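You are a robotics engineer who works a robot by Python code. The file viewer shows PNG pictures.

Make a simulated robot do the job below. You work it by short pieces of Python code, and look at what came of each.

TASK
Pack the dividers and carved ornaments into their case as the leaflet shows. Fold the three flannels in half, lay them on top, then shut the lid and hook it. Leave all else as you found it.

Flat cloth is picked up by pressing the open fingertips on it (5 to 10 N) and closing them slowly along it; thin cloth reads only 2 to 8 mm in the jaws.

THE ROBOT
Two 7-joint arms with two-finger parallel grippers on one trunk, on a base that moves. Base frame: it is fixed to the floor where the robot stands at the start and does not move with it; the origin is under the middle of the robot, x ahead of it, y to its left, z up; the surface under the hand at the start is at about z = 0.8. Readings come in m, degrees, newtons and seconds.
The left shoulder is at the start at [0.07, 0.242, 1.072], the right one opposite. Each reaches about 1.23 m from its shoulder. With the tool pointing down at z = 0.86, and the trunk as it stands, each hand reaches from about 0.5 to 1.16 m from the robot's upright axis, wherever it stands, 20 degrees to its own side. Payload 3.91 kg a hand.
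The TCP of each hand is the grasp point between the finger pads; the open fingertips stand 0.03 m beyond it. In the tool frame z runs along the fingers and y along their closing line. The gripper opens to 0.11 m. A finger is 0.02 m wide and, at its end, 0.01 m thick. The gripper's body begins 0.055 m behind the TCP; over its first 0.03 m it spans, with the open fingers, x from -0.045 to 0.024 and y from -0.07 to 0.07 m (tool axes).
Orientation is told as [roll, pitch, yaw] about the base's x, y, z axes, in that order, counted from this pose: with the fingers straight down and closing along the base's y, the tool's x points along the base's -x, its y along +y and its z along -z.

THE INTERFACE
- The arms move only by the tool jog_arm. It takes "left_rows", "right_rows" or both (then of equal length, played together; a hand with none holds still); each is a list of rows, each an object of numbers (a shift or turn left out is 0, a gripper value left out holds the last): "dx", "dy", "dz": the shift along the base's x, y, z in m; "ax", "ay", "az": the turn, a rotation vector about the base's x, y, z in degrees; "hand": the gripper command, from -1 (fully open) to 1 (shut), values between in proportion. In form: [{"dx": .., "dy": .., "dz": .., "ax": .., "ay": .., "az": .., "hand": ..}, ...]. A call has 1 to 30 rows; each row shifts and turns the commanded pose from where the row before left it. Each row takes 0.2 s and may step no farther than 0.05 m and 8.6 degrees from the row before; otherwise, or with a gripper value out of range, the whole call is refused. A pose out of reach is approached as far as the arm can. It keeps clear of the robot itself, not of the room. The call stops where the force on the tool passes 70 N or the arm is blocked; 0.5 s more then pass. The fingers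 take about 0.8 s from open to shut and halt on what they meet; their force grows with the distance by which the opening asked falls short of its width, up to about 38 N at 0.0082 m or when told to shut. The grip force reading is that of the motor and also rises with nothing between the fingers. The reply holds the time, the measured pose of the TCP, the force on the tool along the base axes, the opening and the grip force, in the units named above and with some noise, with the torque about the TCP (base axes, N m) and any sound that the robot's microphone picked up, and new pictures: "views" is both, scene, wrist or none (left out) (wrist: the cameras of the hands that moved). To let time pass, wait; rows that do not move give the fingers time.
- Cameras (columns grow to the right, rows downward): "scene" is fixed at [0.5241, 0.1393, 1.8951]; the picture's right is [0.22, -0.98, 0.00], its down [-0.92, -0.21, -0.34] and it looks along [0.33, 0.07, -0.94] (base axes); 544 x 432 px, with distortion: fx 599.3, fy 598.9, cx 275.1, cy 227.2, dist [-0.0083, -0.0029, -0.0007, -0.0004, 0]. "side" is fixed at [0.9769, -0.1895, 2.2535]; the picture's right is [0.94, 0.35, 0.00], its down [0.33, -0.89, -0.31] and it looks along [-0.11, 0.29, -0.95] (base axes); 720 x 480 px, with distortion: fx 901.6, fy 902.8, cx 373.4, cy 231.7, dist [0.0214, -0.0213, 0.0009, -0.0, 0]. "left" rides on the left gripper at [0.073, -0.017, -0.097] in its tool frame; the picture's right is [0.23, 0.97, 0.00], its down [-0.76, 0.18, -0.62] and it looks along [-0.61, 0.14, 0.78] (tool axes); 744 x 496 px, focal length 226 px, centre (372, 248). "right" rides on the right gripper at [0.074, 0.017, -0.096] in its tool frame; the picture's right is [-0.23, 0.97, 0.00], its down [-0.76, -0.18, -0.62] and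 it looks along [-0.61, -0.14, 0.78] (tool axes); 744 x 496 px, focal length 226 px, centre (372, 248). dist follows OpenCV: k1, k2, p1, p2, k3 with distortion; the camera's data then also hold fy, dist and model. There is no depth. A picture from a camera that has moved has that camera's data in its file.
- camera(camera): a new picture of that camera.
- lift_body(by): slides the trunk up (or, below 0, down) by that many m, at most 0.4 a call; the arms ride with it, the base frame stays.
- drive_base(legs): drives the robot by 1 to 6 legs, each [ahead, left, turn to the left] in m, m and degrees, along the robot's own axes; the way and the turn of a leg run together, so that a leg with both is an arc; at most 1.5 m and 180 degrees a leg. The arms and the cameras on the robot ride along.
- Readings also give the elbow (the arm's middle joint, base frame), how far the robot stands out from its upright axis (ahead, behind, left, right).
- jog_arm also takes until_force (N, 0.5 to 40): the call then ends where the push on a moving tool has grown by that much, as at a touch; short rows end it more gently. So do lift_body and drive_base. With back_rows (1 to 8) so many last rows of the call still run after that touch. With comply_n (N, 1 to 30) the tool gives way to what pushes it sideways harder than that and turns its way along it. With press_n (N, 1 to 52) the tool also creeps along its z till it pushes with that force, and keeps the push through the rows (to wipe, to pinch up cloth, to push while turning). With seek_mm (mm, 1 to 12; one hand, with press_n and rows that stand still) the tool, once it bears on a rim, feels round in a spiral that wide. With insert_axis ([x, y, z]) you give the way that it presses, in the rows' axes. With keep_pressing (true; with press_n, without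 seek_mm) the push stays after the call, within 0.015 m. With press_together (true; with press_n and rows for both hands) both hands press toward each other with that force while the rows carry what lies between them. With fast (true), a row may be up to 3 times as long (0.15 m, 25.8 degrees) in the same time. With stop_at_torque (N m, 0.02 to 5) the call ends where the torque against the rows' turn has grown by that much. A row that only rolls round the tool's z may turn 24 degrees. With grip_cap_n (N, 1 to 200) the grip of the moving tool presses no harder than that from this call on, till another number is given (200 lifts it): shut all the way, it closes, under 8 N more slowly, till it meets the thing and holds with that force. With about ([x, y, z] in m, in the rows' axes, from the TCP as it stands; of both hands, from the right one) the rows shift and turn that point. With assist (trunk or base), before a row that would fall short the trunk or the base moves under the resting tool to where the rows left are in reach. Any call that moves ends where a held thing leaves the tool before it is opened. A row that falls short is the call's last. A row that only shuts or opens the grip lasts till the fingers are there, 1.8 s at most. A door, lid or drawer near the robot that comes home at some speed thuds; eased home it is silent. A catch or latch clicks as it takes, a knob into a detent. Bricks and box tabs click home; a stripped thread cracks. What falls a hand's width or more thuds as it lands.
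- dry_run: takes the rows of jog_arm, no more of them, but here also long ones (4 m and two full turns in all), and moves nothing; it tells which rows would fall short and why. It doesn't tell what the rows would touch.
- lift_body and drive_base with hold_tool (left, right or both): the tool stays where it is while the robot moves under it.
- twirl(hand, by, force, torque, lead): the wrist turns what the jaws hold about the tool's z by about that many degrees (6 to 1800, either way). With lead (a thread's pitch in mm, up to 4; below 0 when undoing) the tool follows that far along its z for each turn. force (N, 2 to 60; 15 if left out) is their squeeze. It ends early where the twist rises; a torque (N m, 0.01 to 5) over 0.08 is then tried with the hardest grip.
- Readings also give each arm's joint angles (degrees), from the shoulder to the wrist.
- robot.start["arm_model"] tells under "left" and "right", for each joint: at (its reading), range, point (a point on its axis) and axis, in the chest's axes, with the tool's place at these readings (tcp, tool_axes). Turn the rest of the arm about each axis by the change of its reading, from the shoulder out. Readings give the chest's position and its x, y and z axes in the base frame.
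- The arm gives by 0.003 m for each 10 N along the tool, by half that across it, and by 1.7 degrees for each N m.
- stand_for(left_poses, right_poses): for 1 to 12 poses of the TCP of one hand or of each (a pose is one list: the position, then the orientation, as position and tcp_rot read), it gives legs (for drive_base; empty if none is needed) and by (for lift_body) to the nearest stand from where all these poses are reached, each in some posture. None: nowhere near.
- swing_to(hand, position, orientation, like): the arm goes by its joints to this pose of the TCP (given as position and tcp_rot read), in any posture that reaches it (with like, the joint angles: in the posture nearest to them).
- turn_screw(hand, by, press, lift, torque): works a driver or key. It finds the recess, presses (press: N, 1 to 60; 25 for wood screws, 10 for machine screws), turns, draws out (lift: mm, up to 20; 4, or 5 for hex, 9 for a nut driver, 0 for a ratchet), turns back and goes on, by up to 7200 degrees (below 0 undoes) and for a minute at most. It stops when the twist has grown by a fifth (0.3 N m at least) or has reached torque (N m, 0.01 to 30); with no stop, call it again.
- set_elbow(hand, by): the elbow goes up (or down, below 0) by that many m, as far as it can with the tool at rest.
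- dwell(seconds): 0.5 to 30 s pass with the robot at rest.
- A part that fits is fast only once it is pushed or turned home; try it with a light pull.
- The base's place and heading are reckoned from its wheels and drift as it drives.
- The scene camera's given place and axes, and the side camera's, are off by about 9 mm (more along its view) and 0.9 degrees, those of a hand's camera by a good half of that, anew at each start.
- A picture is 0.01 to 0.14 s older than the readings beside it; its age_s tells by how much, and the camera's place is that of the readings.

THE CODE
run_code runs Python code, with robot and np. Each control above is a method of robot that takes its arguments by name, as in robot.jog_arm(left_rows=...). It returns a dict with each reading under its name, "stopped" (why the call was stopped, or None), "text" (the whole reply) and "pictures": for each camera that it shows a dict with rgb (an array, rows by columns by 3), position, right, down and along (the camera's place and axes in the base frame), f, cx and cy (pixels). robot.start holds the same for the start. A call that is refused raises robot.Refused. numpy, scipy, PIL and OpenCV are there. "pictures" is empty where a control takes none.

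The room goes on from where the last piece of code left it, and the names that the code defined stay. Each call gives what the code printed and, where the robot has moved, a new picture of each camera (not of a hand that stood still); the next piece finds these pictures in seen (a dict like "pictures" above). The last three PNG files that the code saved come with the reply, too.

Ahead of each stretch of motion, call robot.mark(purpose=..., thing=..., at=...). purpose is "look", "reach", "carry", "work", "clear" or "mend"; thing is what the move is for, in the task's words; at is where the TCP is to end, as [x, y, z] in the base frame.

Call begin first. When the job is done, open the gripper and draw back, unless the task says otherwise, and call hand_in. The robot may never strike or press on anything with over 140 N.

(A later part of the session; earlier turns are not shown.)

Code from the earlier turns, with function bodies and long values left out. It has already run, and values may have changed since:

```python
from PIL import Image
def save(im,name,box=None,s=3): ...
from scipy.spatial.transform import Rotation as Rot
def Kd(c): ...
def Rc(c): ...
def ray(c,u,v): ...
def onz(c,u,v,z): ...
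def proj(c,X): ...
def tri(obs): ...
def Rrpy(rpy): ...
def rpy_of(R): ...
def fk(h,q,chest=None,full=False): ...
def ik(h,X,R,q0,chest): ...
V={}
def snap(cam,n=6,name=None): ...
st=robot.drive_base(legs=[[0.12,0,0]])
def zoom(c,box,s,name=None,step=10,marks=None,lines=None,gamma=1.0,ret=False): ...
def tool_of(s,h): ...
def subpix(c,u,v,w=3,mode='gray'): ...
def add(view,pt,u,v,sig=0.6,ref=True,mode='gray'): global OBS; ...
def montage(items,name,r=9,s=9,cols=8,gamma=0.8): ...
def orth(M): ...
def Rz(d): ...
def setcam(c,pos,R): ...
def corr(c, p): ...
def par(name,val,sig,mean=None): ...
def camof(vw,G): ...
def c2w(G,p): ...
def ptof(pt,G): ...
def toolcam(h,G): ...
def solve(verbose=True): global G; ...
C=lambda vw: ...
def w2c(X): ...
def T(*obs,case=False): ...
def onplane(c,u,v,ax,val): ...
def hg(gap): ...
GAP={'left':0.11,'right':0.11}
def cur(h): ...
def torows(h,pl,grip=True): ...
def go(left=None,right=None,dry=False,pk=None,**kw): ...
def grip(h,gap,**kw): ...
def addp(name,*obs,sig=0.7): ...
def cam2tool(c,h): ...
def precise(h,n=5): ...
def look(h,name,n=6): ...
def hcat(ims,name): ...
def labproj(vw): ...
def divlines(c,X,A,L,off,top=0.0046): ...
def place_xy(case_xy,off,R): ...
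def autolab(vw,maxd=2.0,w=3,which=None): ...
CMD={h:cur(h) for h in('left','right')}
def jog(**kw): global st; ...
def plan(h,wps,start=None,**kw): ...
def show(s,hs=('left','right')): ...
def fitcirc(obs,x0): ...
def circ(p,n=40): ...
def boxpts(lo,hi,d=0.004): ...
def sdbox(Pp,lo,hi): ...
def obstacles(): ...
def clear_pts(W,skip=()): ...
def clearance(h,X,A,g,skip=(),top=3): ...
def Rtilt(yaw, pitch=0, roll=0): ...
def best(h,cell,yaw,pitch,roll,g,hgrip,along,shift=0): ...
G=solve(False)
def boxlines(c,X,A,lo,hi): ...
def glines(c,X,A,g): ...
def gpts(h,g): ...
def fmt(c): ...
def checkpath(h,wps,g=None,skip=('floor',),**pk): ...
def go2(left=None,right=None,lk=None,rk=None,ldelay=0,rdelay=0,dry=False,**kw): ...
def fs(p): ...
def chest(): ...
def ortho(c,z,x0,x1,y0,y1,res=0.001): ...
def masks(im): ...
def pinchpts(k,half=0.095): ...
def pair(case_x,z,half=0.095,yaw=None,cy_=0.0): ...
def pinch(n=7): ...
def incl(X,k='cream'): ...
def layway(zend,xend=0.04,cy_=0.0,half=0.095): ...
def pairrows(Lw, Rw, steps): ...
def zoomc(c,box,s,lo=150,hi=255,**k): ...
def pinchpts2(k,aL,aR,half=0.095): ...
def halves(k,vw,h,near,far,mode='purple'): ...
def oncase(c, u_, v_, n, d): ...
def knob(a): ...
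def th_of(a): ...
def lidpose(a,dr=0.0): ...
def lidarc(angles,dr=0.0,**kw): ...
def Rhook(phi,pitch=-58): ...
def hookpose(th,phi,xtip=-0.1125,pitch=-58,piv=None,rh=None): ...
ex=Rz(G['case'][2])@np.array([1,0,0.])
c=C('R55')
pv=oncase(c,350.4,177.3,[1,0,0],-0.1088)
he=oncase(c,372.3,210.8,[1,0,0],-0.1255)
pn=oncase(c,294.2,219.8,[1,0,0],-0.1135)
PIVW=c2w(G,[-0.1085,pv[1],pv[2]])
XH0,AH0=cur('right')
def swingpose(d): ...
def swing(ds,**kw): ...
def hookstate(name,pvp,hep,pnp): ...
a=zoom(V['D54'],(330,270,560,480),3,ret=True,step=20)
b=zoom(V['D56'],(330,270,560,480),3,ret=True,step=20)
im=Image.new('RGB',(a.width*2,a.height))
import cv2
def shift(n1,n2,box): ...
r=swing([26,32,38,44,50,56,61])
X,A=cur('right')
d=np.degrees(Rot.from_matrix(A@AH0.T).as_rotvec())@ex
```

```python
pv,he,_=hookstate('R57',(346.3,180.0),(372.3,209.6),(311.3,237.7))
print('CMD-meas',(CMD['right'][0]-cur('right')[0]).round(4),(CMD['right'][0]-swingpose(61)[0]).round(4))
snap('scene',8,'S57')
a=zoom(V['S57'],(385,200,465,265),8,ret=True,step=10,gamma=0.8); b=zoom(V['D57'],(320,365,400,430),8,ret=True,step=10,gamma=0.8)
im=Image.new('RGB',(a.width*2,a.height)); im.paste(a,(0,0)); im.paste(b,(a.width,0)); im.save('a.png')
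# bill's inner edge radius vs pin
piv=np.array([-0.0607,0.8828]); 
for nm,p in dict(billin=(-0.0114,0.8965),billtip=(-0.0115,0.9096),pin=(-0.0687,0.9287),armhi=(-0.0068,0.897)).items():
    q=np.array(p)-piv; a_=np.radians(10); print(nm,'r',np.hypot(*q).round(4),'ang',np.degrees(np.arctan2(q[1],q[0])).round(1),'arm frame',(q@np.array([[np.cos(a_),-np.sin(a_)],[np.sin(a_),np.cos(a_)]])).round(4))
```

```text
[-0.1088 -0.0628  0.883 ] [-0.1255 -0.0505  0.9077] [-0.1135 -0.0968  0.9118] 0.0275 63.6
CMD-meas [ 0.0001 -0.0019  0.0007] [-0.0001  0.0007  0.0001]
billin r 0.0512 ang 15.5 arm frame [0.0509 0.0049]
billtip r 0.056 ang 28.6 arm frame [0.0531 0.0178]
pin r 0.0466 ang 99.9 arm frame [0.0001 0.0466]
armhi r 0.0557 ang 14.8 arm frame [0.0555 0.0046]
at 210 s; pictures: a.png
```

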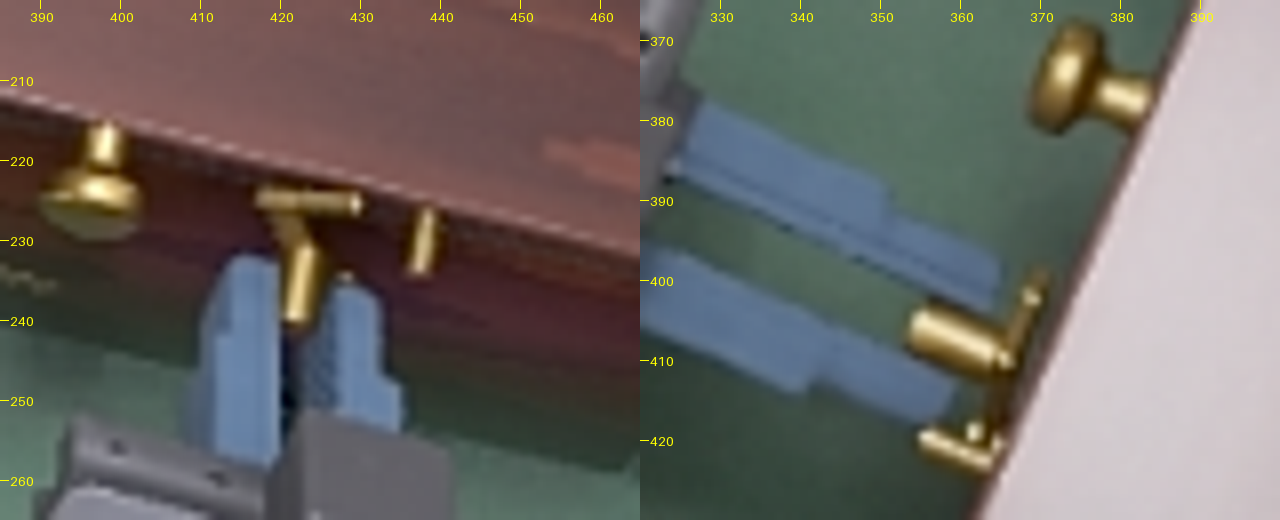

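```python
PIVW=c2w(G,[-0.1085,pv[1],pv[2]])
XH1,AH1=CMD['right']; TH1=63.6
def swingpose2(d,k=1.0):
    Q=Rot.from_rotvec(ex*np.radians(d)).as_matrix(); th=np.radians(TH1+d)
    rad=Rz(G['case'][2])@np.array([0,np.cos(th),np.sin(th)])
    return PIVW+Q@(XH1-PIVW)+k*(0.0011*rad+0.0009*ex),Q@AH1
def swing2(ds,ks=None,**kw):
    out=[(*swingpose2(d,k),GAP['right']) for d,k in zip(ds,ks or [1]*len(ds))]
    return jog(right_rows=torows('right',(CMD['right'],out)),**kw)
print(ik('right',*swingpose2(31),np.array(st['right_joint angles']),chest()))
robot.mark(purpose='work',thing='hook',at=[float(x) for x in swingpose2(28)[0]])
r=swing2([4,9,14,19,23,26,28],[0.4,0.8,1,1,1,1,1])
look('right','R58'); snap('scene',8,'S58'); snap('side',8,'D58')
zoom(V['R58'],(270,100,470,280),5,'a.png',step=10,gamma=0.7)
a=zoom(V['S58'],(385,200,465,265),8,ret=True,step=10,gamma=0.8); b=zoom(V['D58'],(320,375,400,440),8,ret=True,step=10,gamma=0.8)
im=Image.new('RGB',(a.width*2,a.height)); im.paste(a,(0,0)); im.paste(b,(a.width,0)); im.save('b.png')
print(r['text']); print(shift('D54','D58',(405,275,450,315)),shift('D54','D58',(520,325,555,400)))
```

```text
(array([  95.5195,   43.9208, -104.6122,  126.8803, -160.4791,   63.2317,  -48.3871]), np.float64(8.025669372893661e-05))
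right [0.8738, -0.0514, 0.9211] [51.6, -44.6, -44.4] F [1.2, 9.6, 4.8] T [0.02, 0.01, 0.1] gap 0.0115 grip 14.7 q [97.0, 42.9, -105.6, 126.7, -159.4, 64.3, -50.4]
  t 211.9 stopped None []
t: 211.9
left_position: [0.7803, 0.3305, 1.0381]
left_tcp_rot: [0.0, 0.1, -59.9]
left_wrist_force: [-0.3, 0.0, 0.0]
left_wrist_torque: [0.0, -0.04, 0.0]
left_finger_gap: 0.0394
left_grasp_force: 0.0
left_joint angles: [112.4, 62.8, -98.2, 116.9, 104.0, -95.8, -5.9]
left_elbow: [0.45, 0.707, 1.175]
right_position: [0.8738, -0.0514, 0.9211]
right_tcp_rot: [51.6, -44.6, -44.4]
right_wrist_force: [1.2, 9.6, 4.8]
right_wrist_torque: [0.02, 0.01, 0.1]
right_finger_gap: 0.0115
right_grasp_force: 14.7
right_joint angles: [97.0, 42.9, -105.6, 126.7, -159.4, 64.3, -50.4]
right_elbow: [0.61, -0.583, 1.114]
right joints allow a turn about the tool's z of: [270.0, -160.0]
trunk travel left (down, up): [-0.518, 0.422]
robot x, y, heading: [0.1189, -0.0027, 0.1]
stands out: [0.78, 0.27, 0.8, 0.67]
chest position: [0.129, 0.0028, 1.0721]
chest axes: [[1.0, 0.0017, -0.0086], [-0.0017, 1.0, -0.0025], [0.0086, 0.0025, 1.0]]
(array([-0.98,  0.5 ], dtype=float32), 0.886) (array([-0.65, -0.14], dtype=float32), 0.992)
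at 212 s; pictures: scene, right, side, a.png, b.png
```

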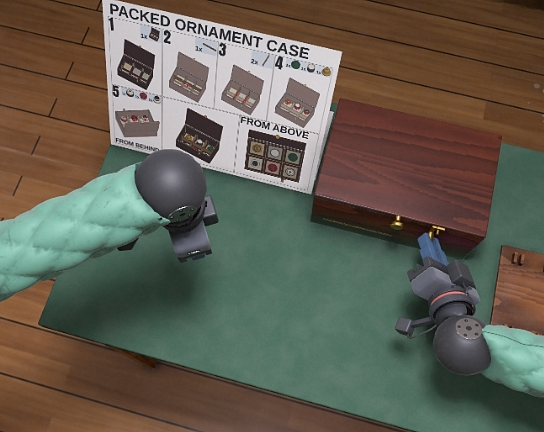

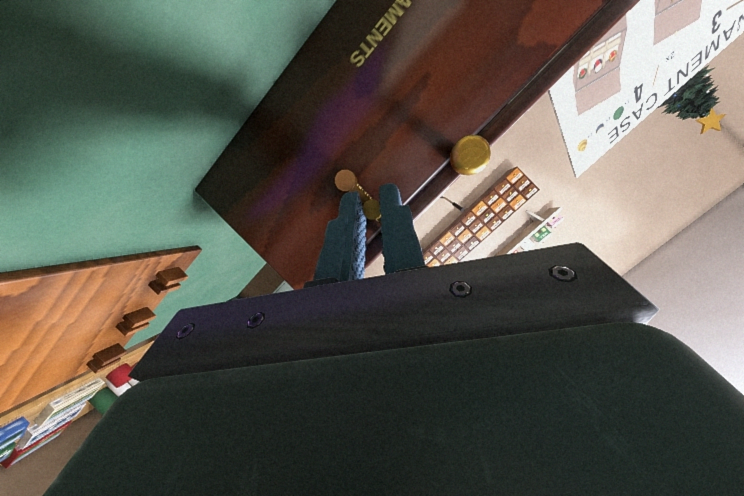

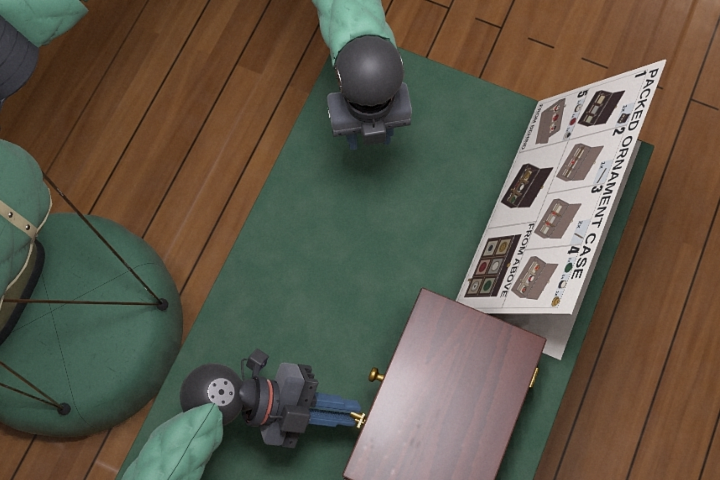

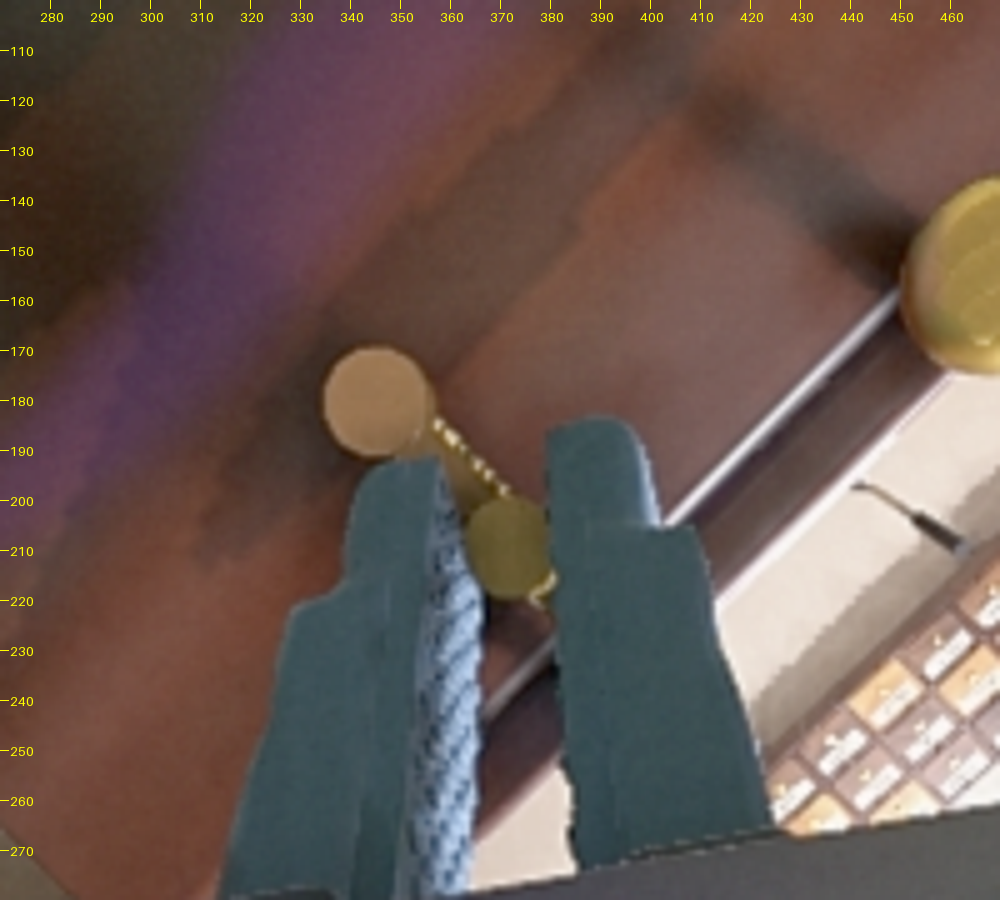

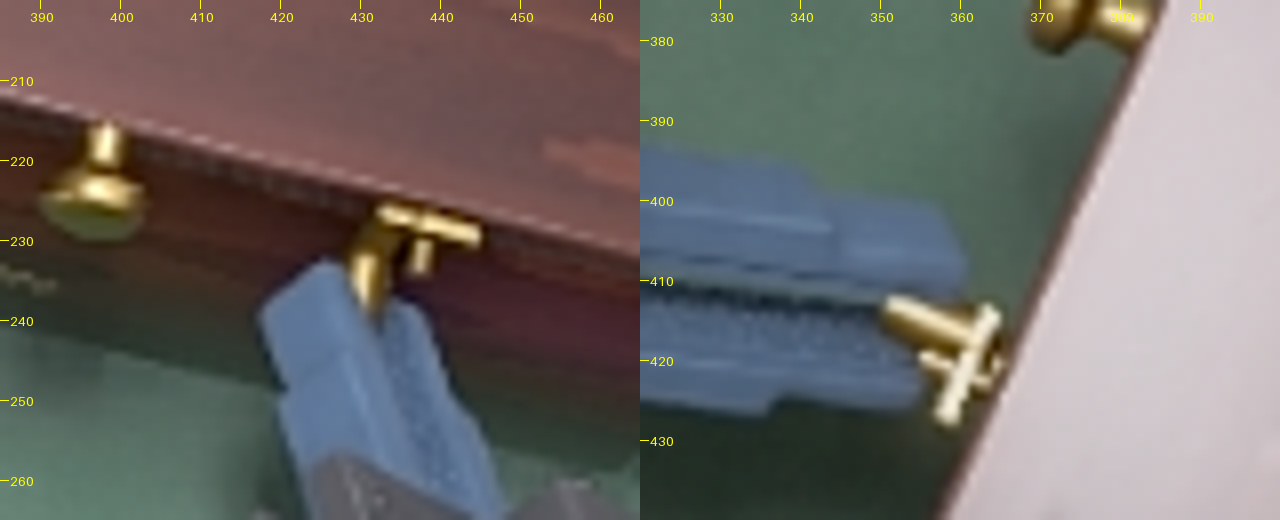

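```python
pv,he,_=hookstate('R58',(345.2,180.4),(372.3,209.3),(311.3,237.7))
d=C('D58')
for nm,(u,v,z) in dict(billheel=(363.9,413.2,0.939),billtip=(358.2,428,0.939),pinend=(355.3,419.4,0.931),hend=(351,413,0.912),piv=(361.3,418.4,0.884)).items():
    print(nm,oncase(d,u,v,[0,0,1],z).round(4))
print('CMD-meas',(CMD['right'][0]-cur('right')[0]).round(4), (CMD['right'][0]-swingpose2(28)[0]).round(4))
```

```text
[-0.1088 -0.0625  0.8832] [-0.1255 -0.0625  0.911 ] [-0.1135 -0.1052  0.8934] 0.0278 90.0
billheel [-0.1056 -0.0599  0.939 ]
billtip [-0.1046 -0.0822  0.939 ]
pinend [-0.1138 -0.0721  0.931 ]
hend [-0.1245 -0.0644  0.912 ]
piv [-0.109  -0.0627  0.884 ]
CMD-meas [ 0.0005 -0.0021  0.0003] [-0.0003  0.0007  0.0002]
at 212 s; pictures: none, as the robot has not moved
```

```python
X0,A0=CMD['right']
w1=X0-0.035*A0[:,2]
Xe=np.array([0.775,-0.10,1.01]); Ae=Rhook(8,-48)
print(ik('right',Xe,Ae,np.array(st['right_joint angles']),chest()))
wps=[(w1,A0,0.028),(Xe,Ae,0.07)]
print(checkpath('right',wps,g=0.04,step=0.025,astep=6,rad=0.015))
robot.mark(purpose='clear',thing='hook',at=[float(x) for x in Xe])
r=grip('right',0.026,grip_cap_n=200)
if st['right_finger_gap']>0.02:
    r=go(right=wps,pk=dict(step=0.025,astep=6,rad=0.015))
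look('right','R59'); snap('scene',8,'S59'); snap('side',8,'D59')
zoom(V['R59'],(220,100,540,320),3.5,'a.png',step=20,gamma=0.7)
a=zoom(V['S59'],(385,200,465,265),8,ret=True,step=10,gamma=0.8); b=zoom(V['D59'],(320,375,400,440),8,ret=True,step=10,gamma=0.8)
im=Image.new('RGB',(a.width*2,a.height)); im.paste(a,(0,0)); im.paste(b,(a.width,0)); im.save('b.png')
s0=robot.start['pictures']
im=Image.new('RGB',(1440,912)); im.paste(Image.fromarray(s0['scene']['rgb']),(0,0)); im.paste(Image.fromarray(V['S59']['rgb']),(720,0)); im.paste(Image.fromarray(s0['side']['rgb']),(0,432)); im.paste(Image.fromarray(V['D59']['rgb']),(720,432)); im.save('c.png')
```

```text
(array([ 113.4824,   45.6208, -105.7212,  136.2306, -127.1325,   77.9112,  -75.5809]), np.float64(0.00011923781000889554))
[(20.3, 'fing', 'lid', 0), (38.4, 'fing', 'lid', 1), (52.7, 'fing', 'lid', 2)]
right [0.874, -0.0505, 0.9209] [51.7, -44.6, -44.2] F [-0.3, 0.3, 0.9] T [-0.04, 0.11, -0.06] gap 0.0256 grip 0.0 q [96.9, 42.7, -105.5, 126.6, -159.4, 64.2, -50.6]
  t 213.9 stopped None []
right [0.7748, -0.1012, 1.0086] [11.8, -47.4, -12.1] F [-0.3, 0.4, 0.4] T [-0.03, 0.02, -0.07] gap 0.0707 grip 0.1 q [115.0, 45.1, -107.5, 136.4, -127.6, 77.4, -74.3]
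  t 216.1 stopped None []
at 216 s; pictures: scene, right, side, a.png, b.png, c.png
```

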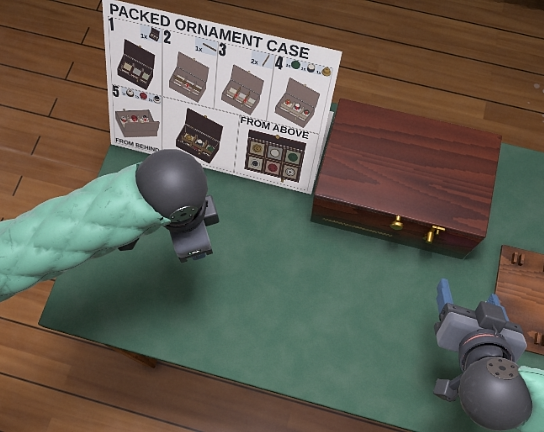

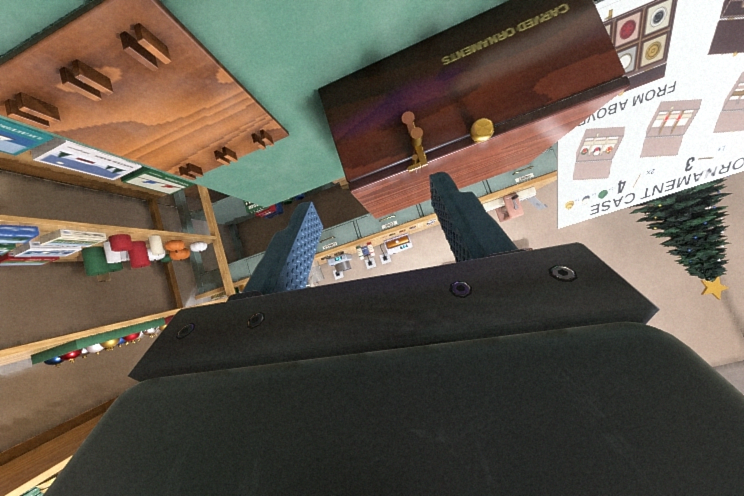

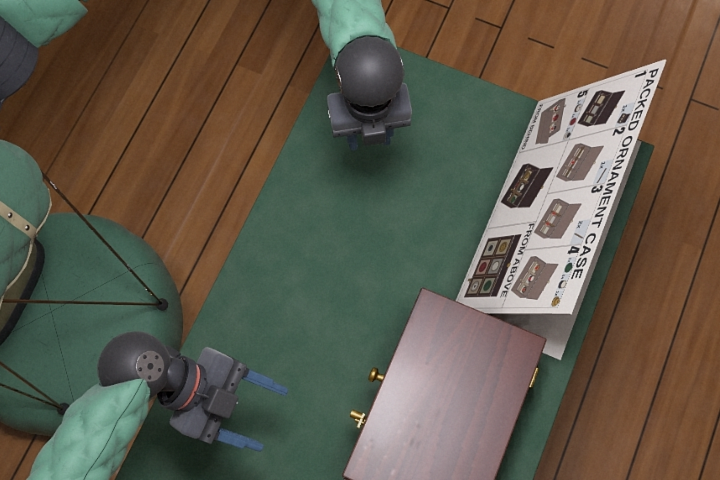

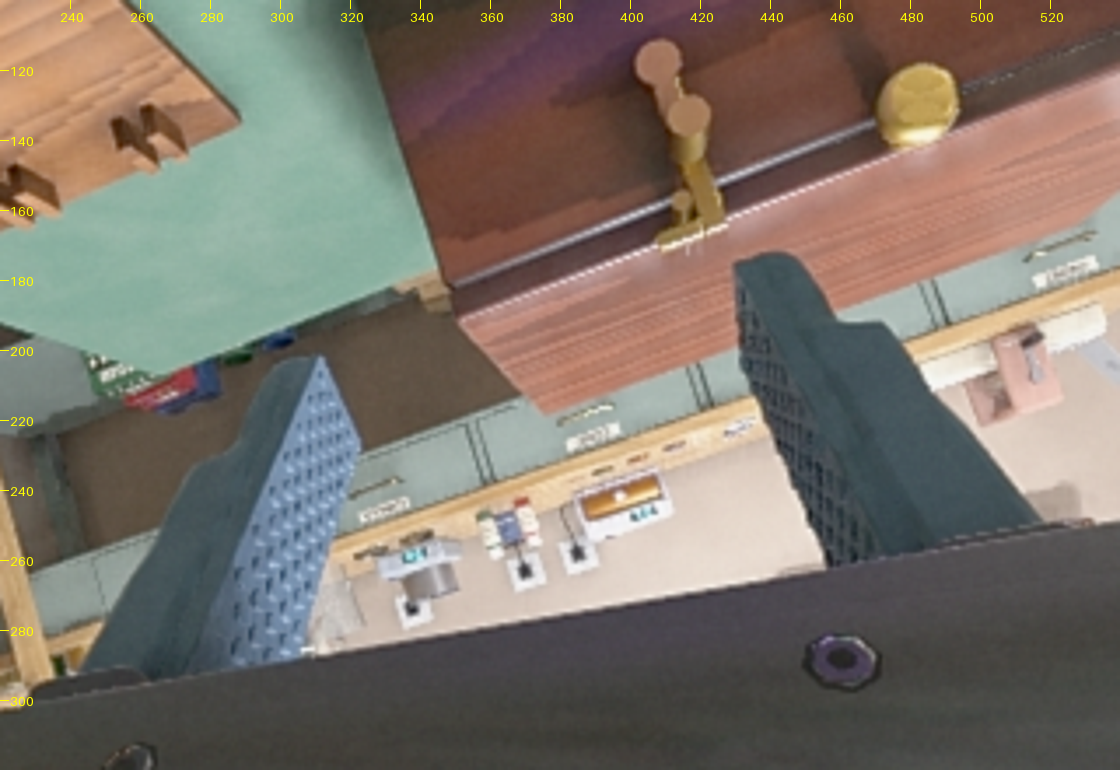

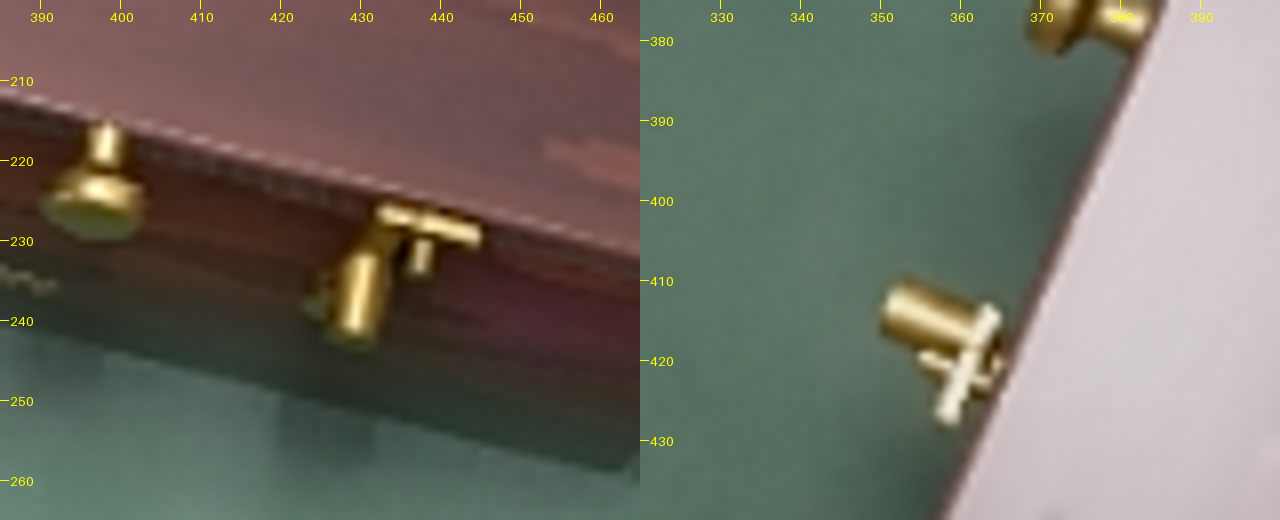

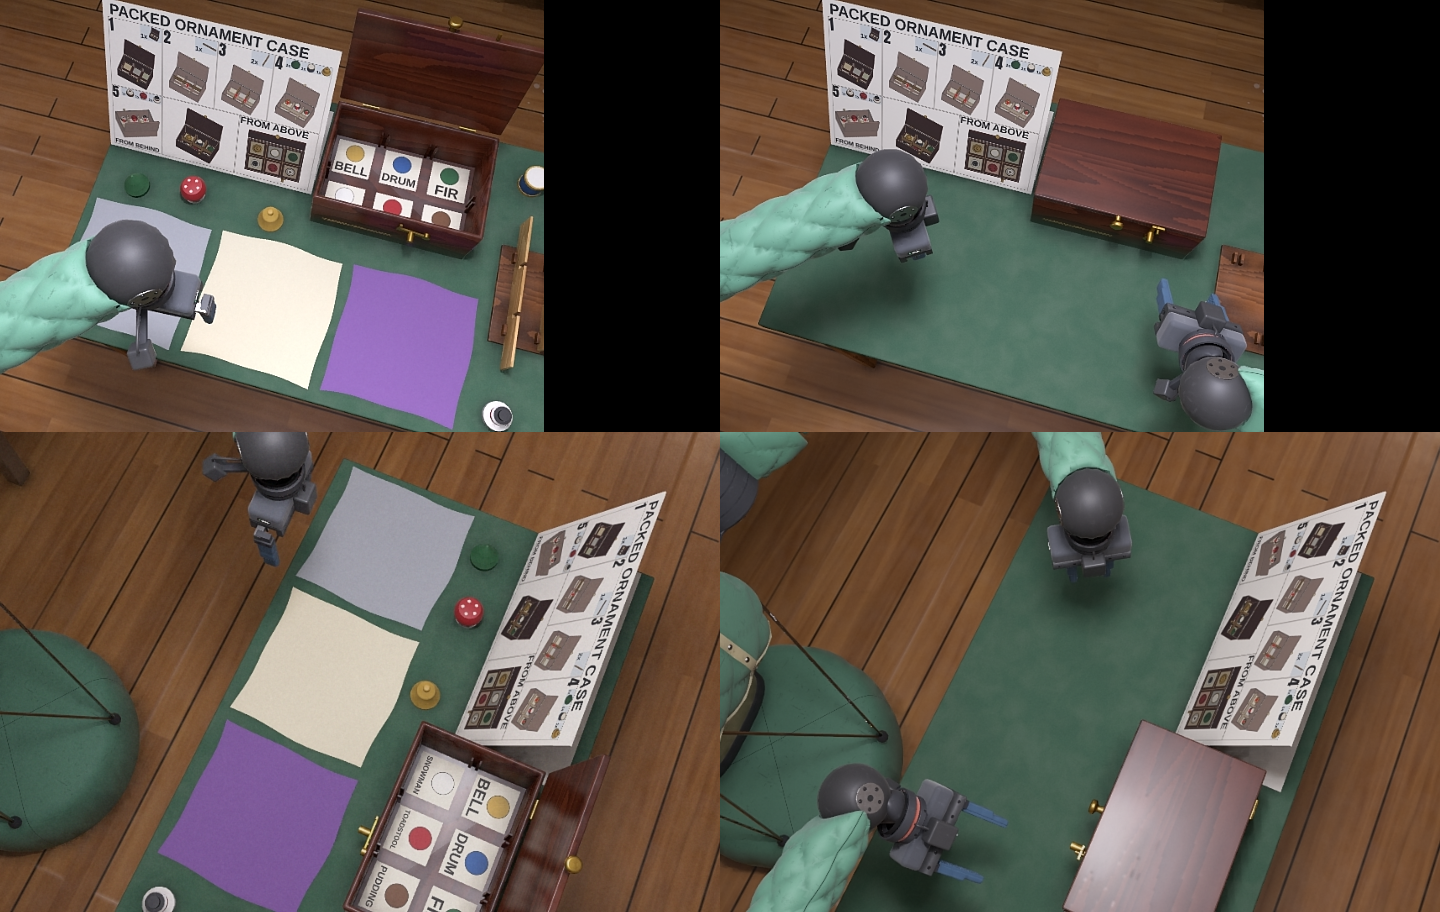

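Request:
hand_in()

```text
Handed in.
```

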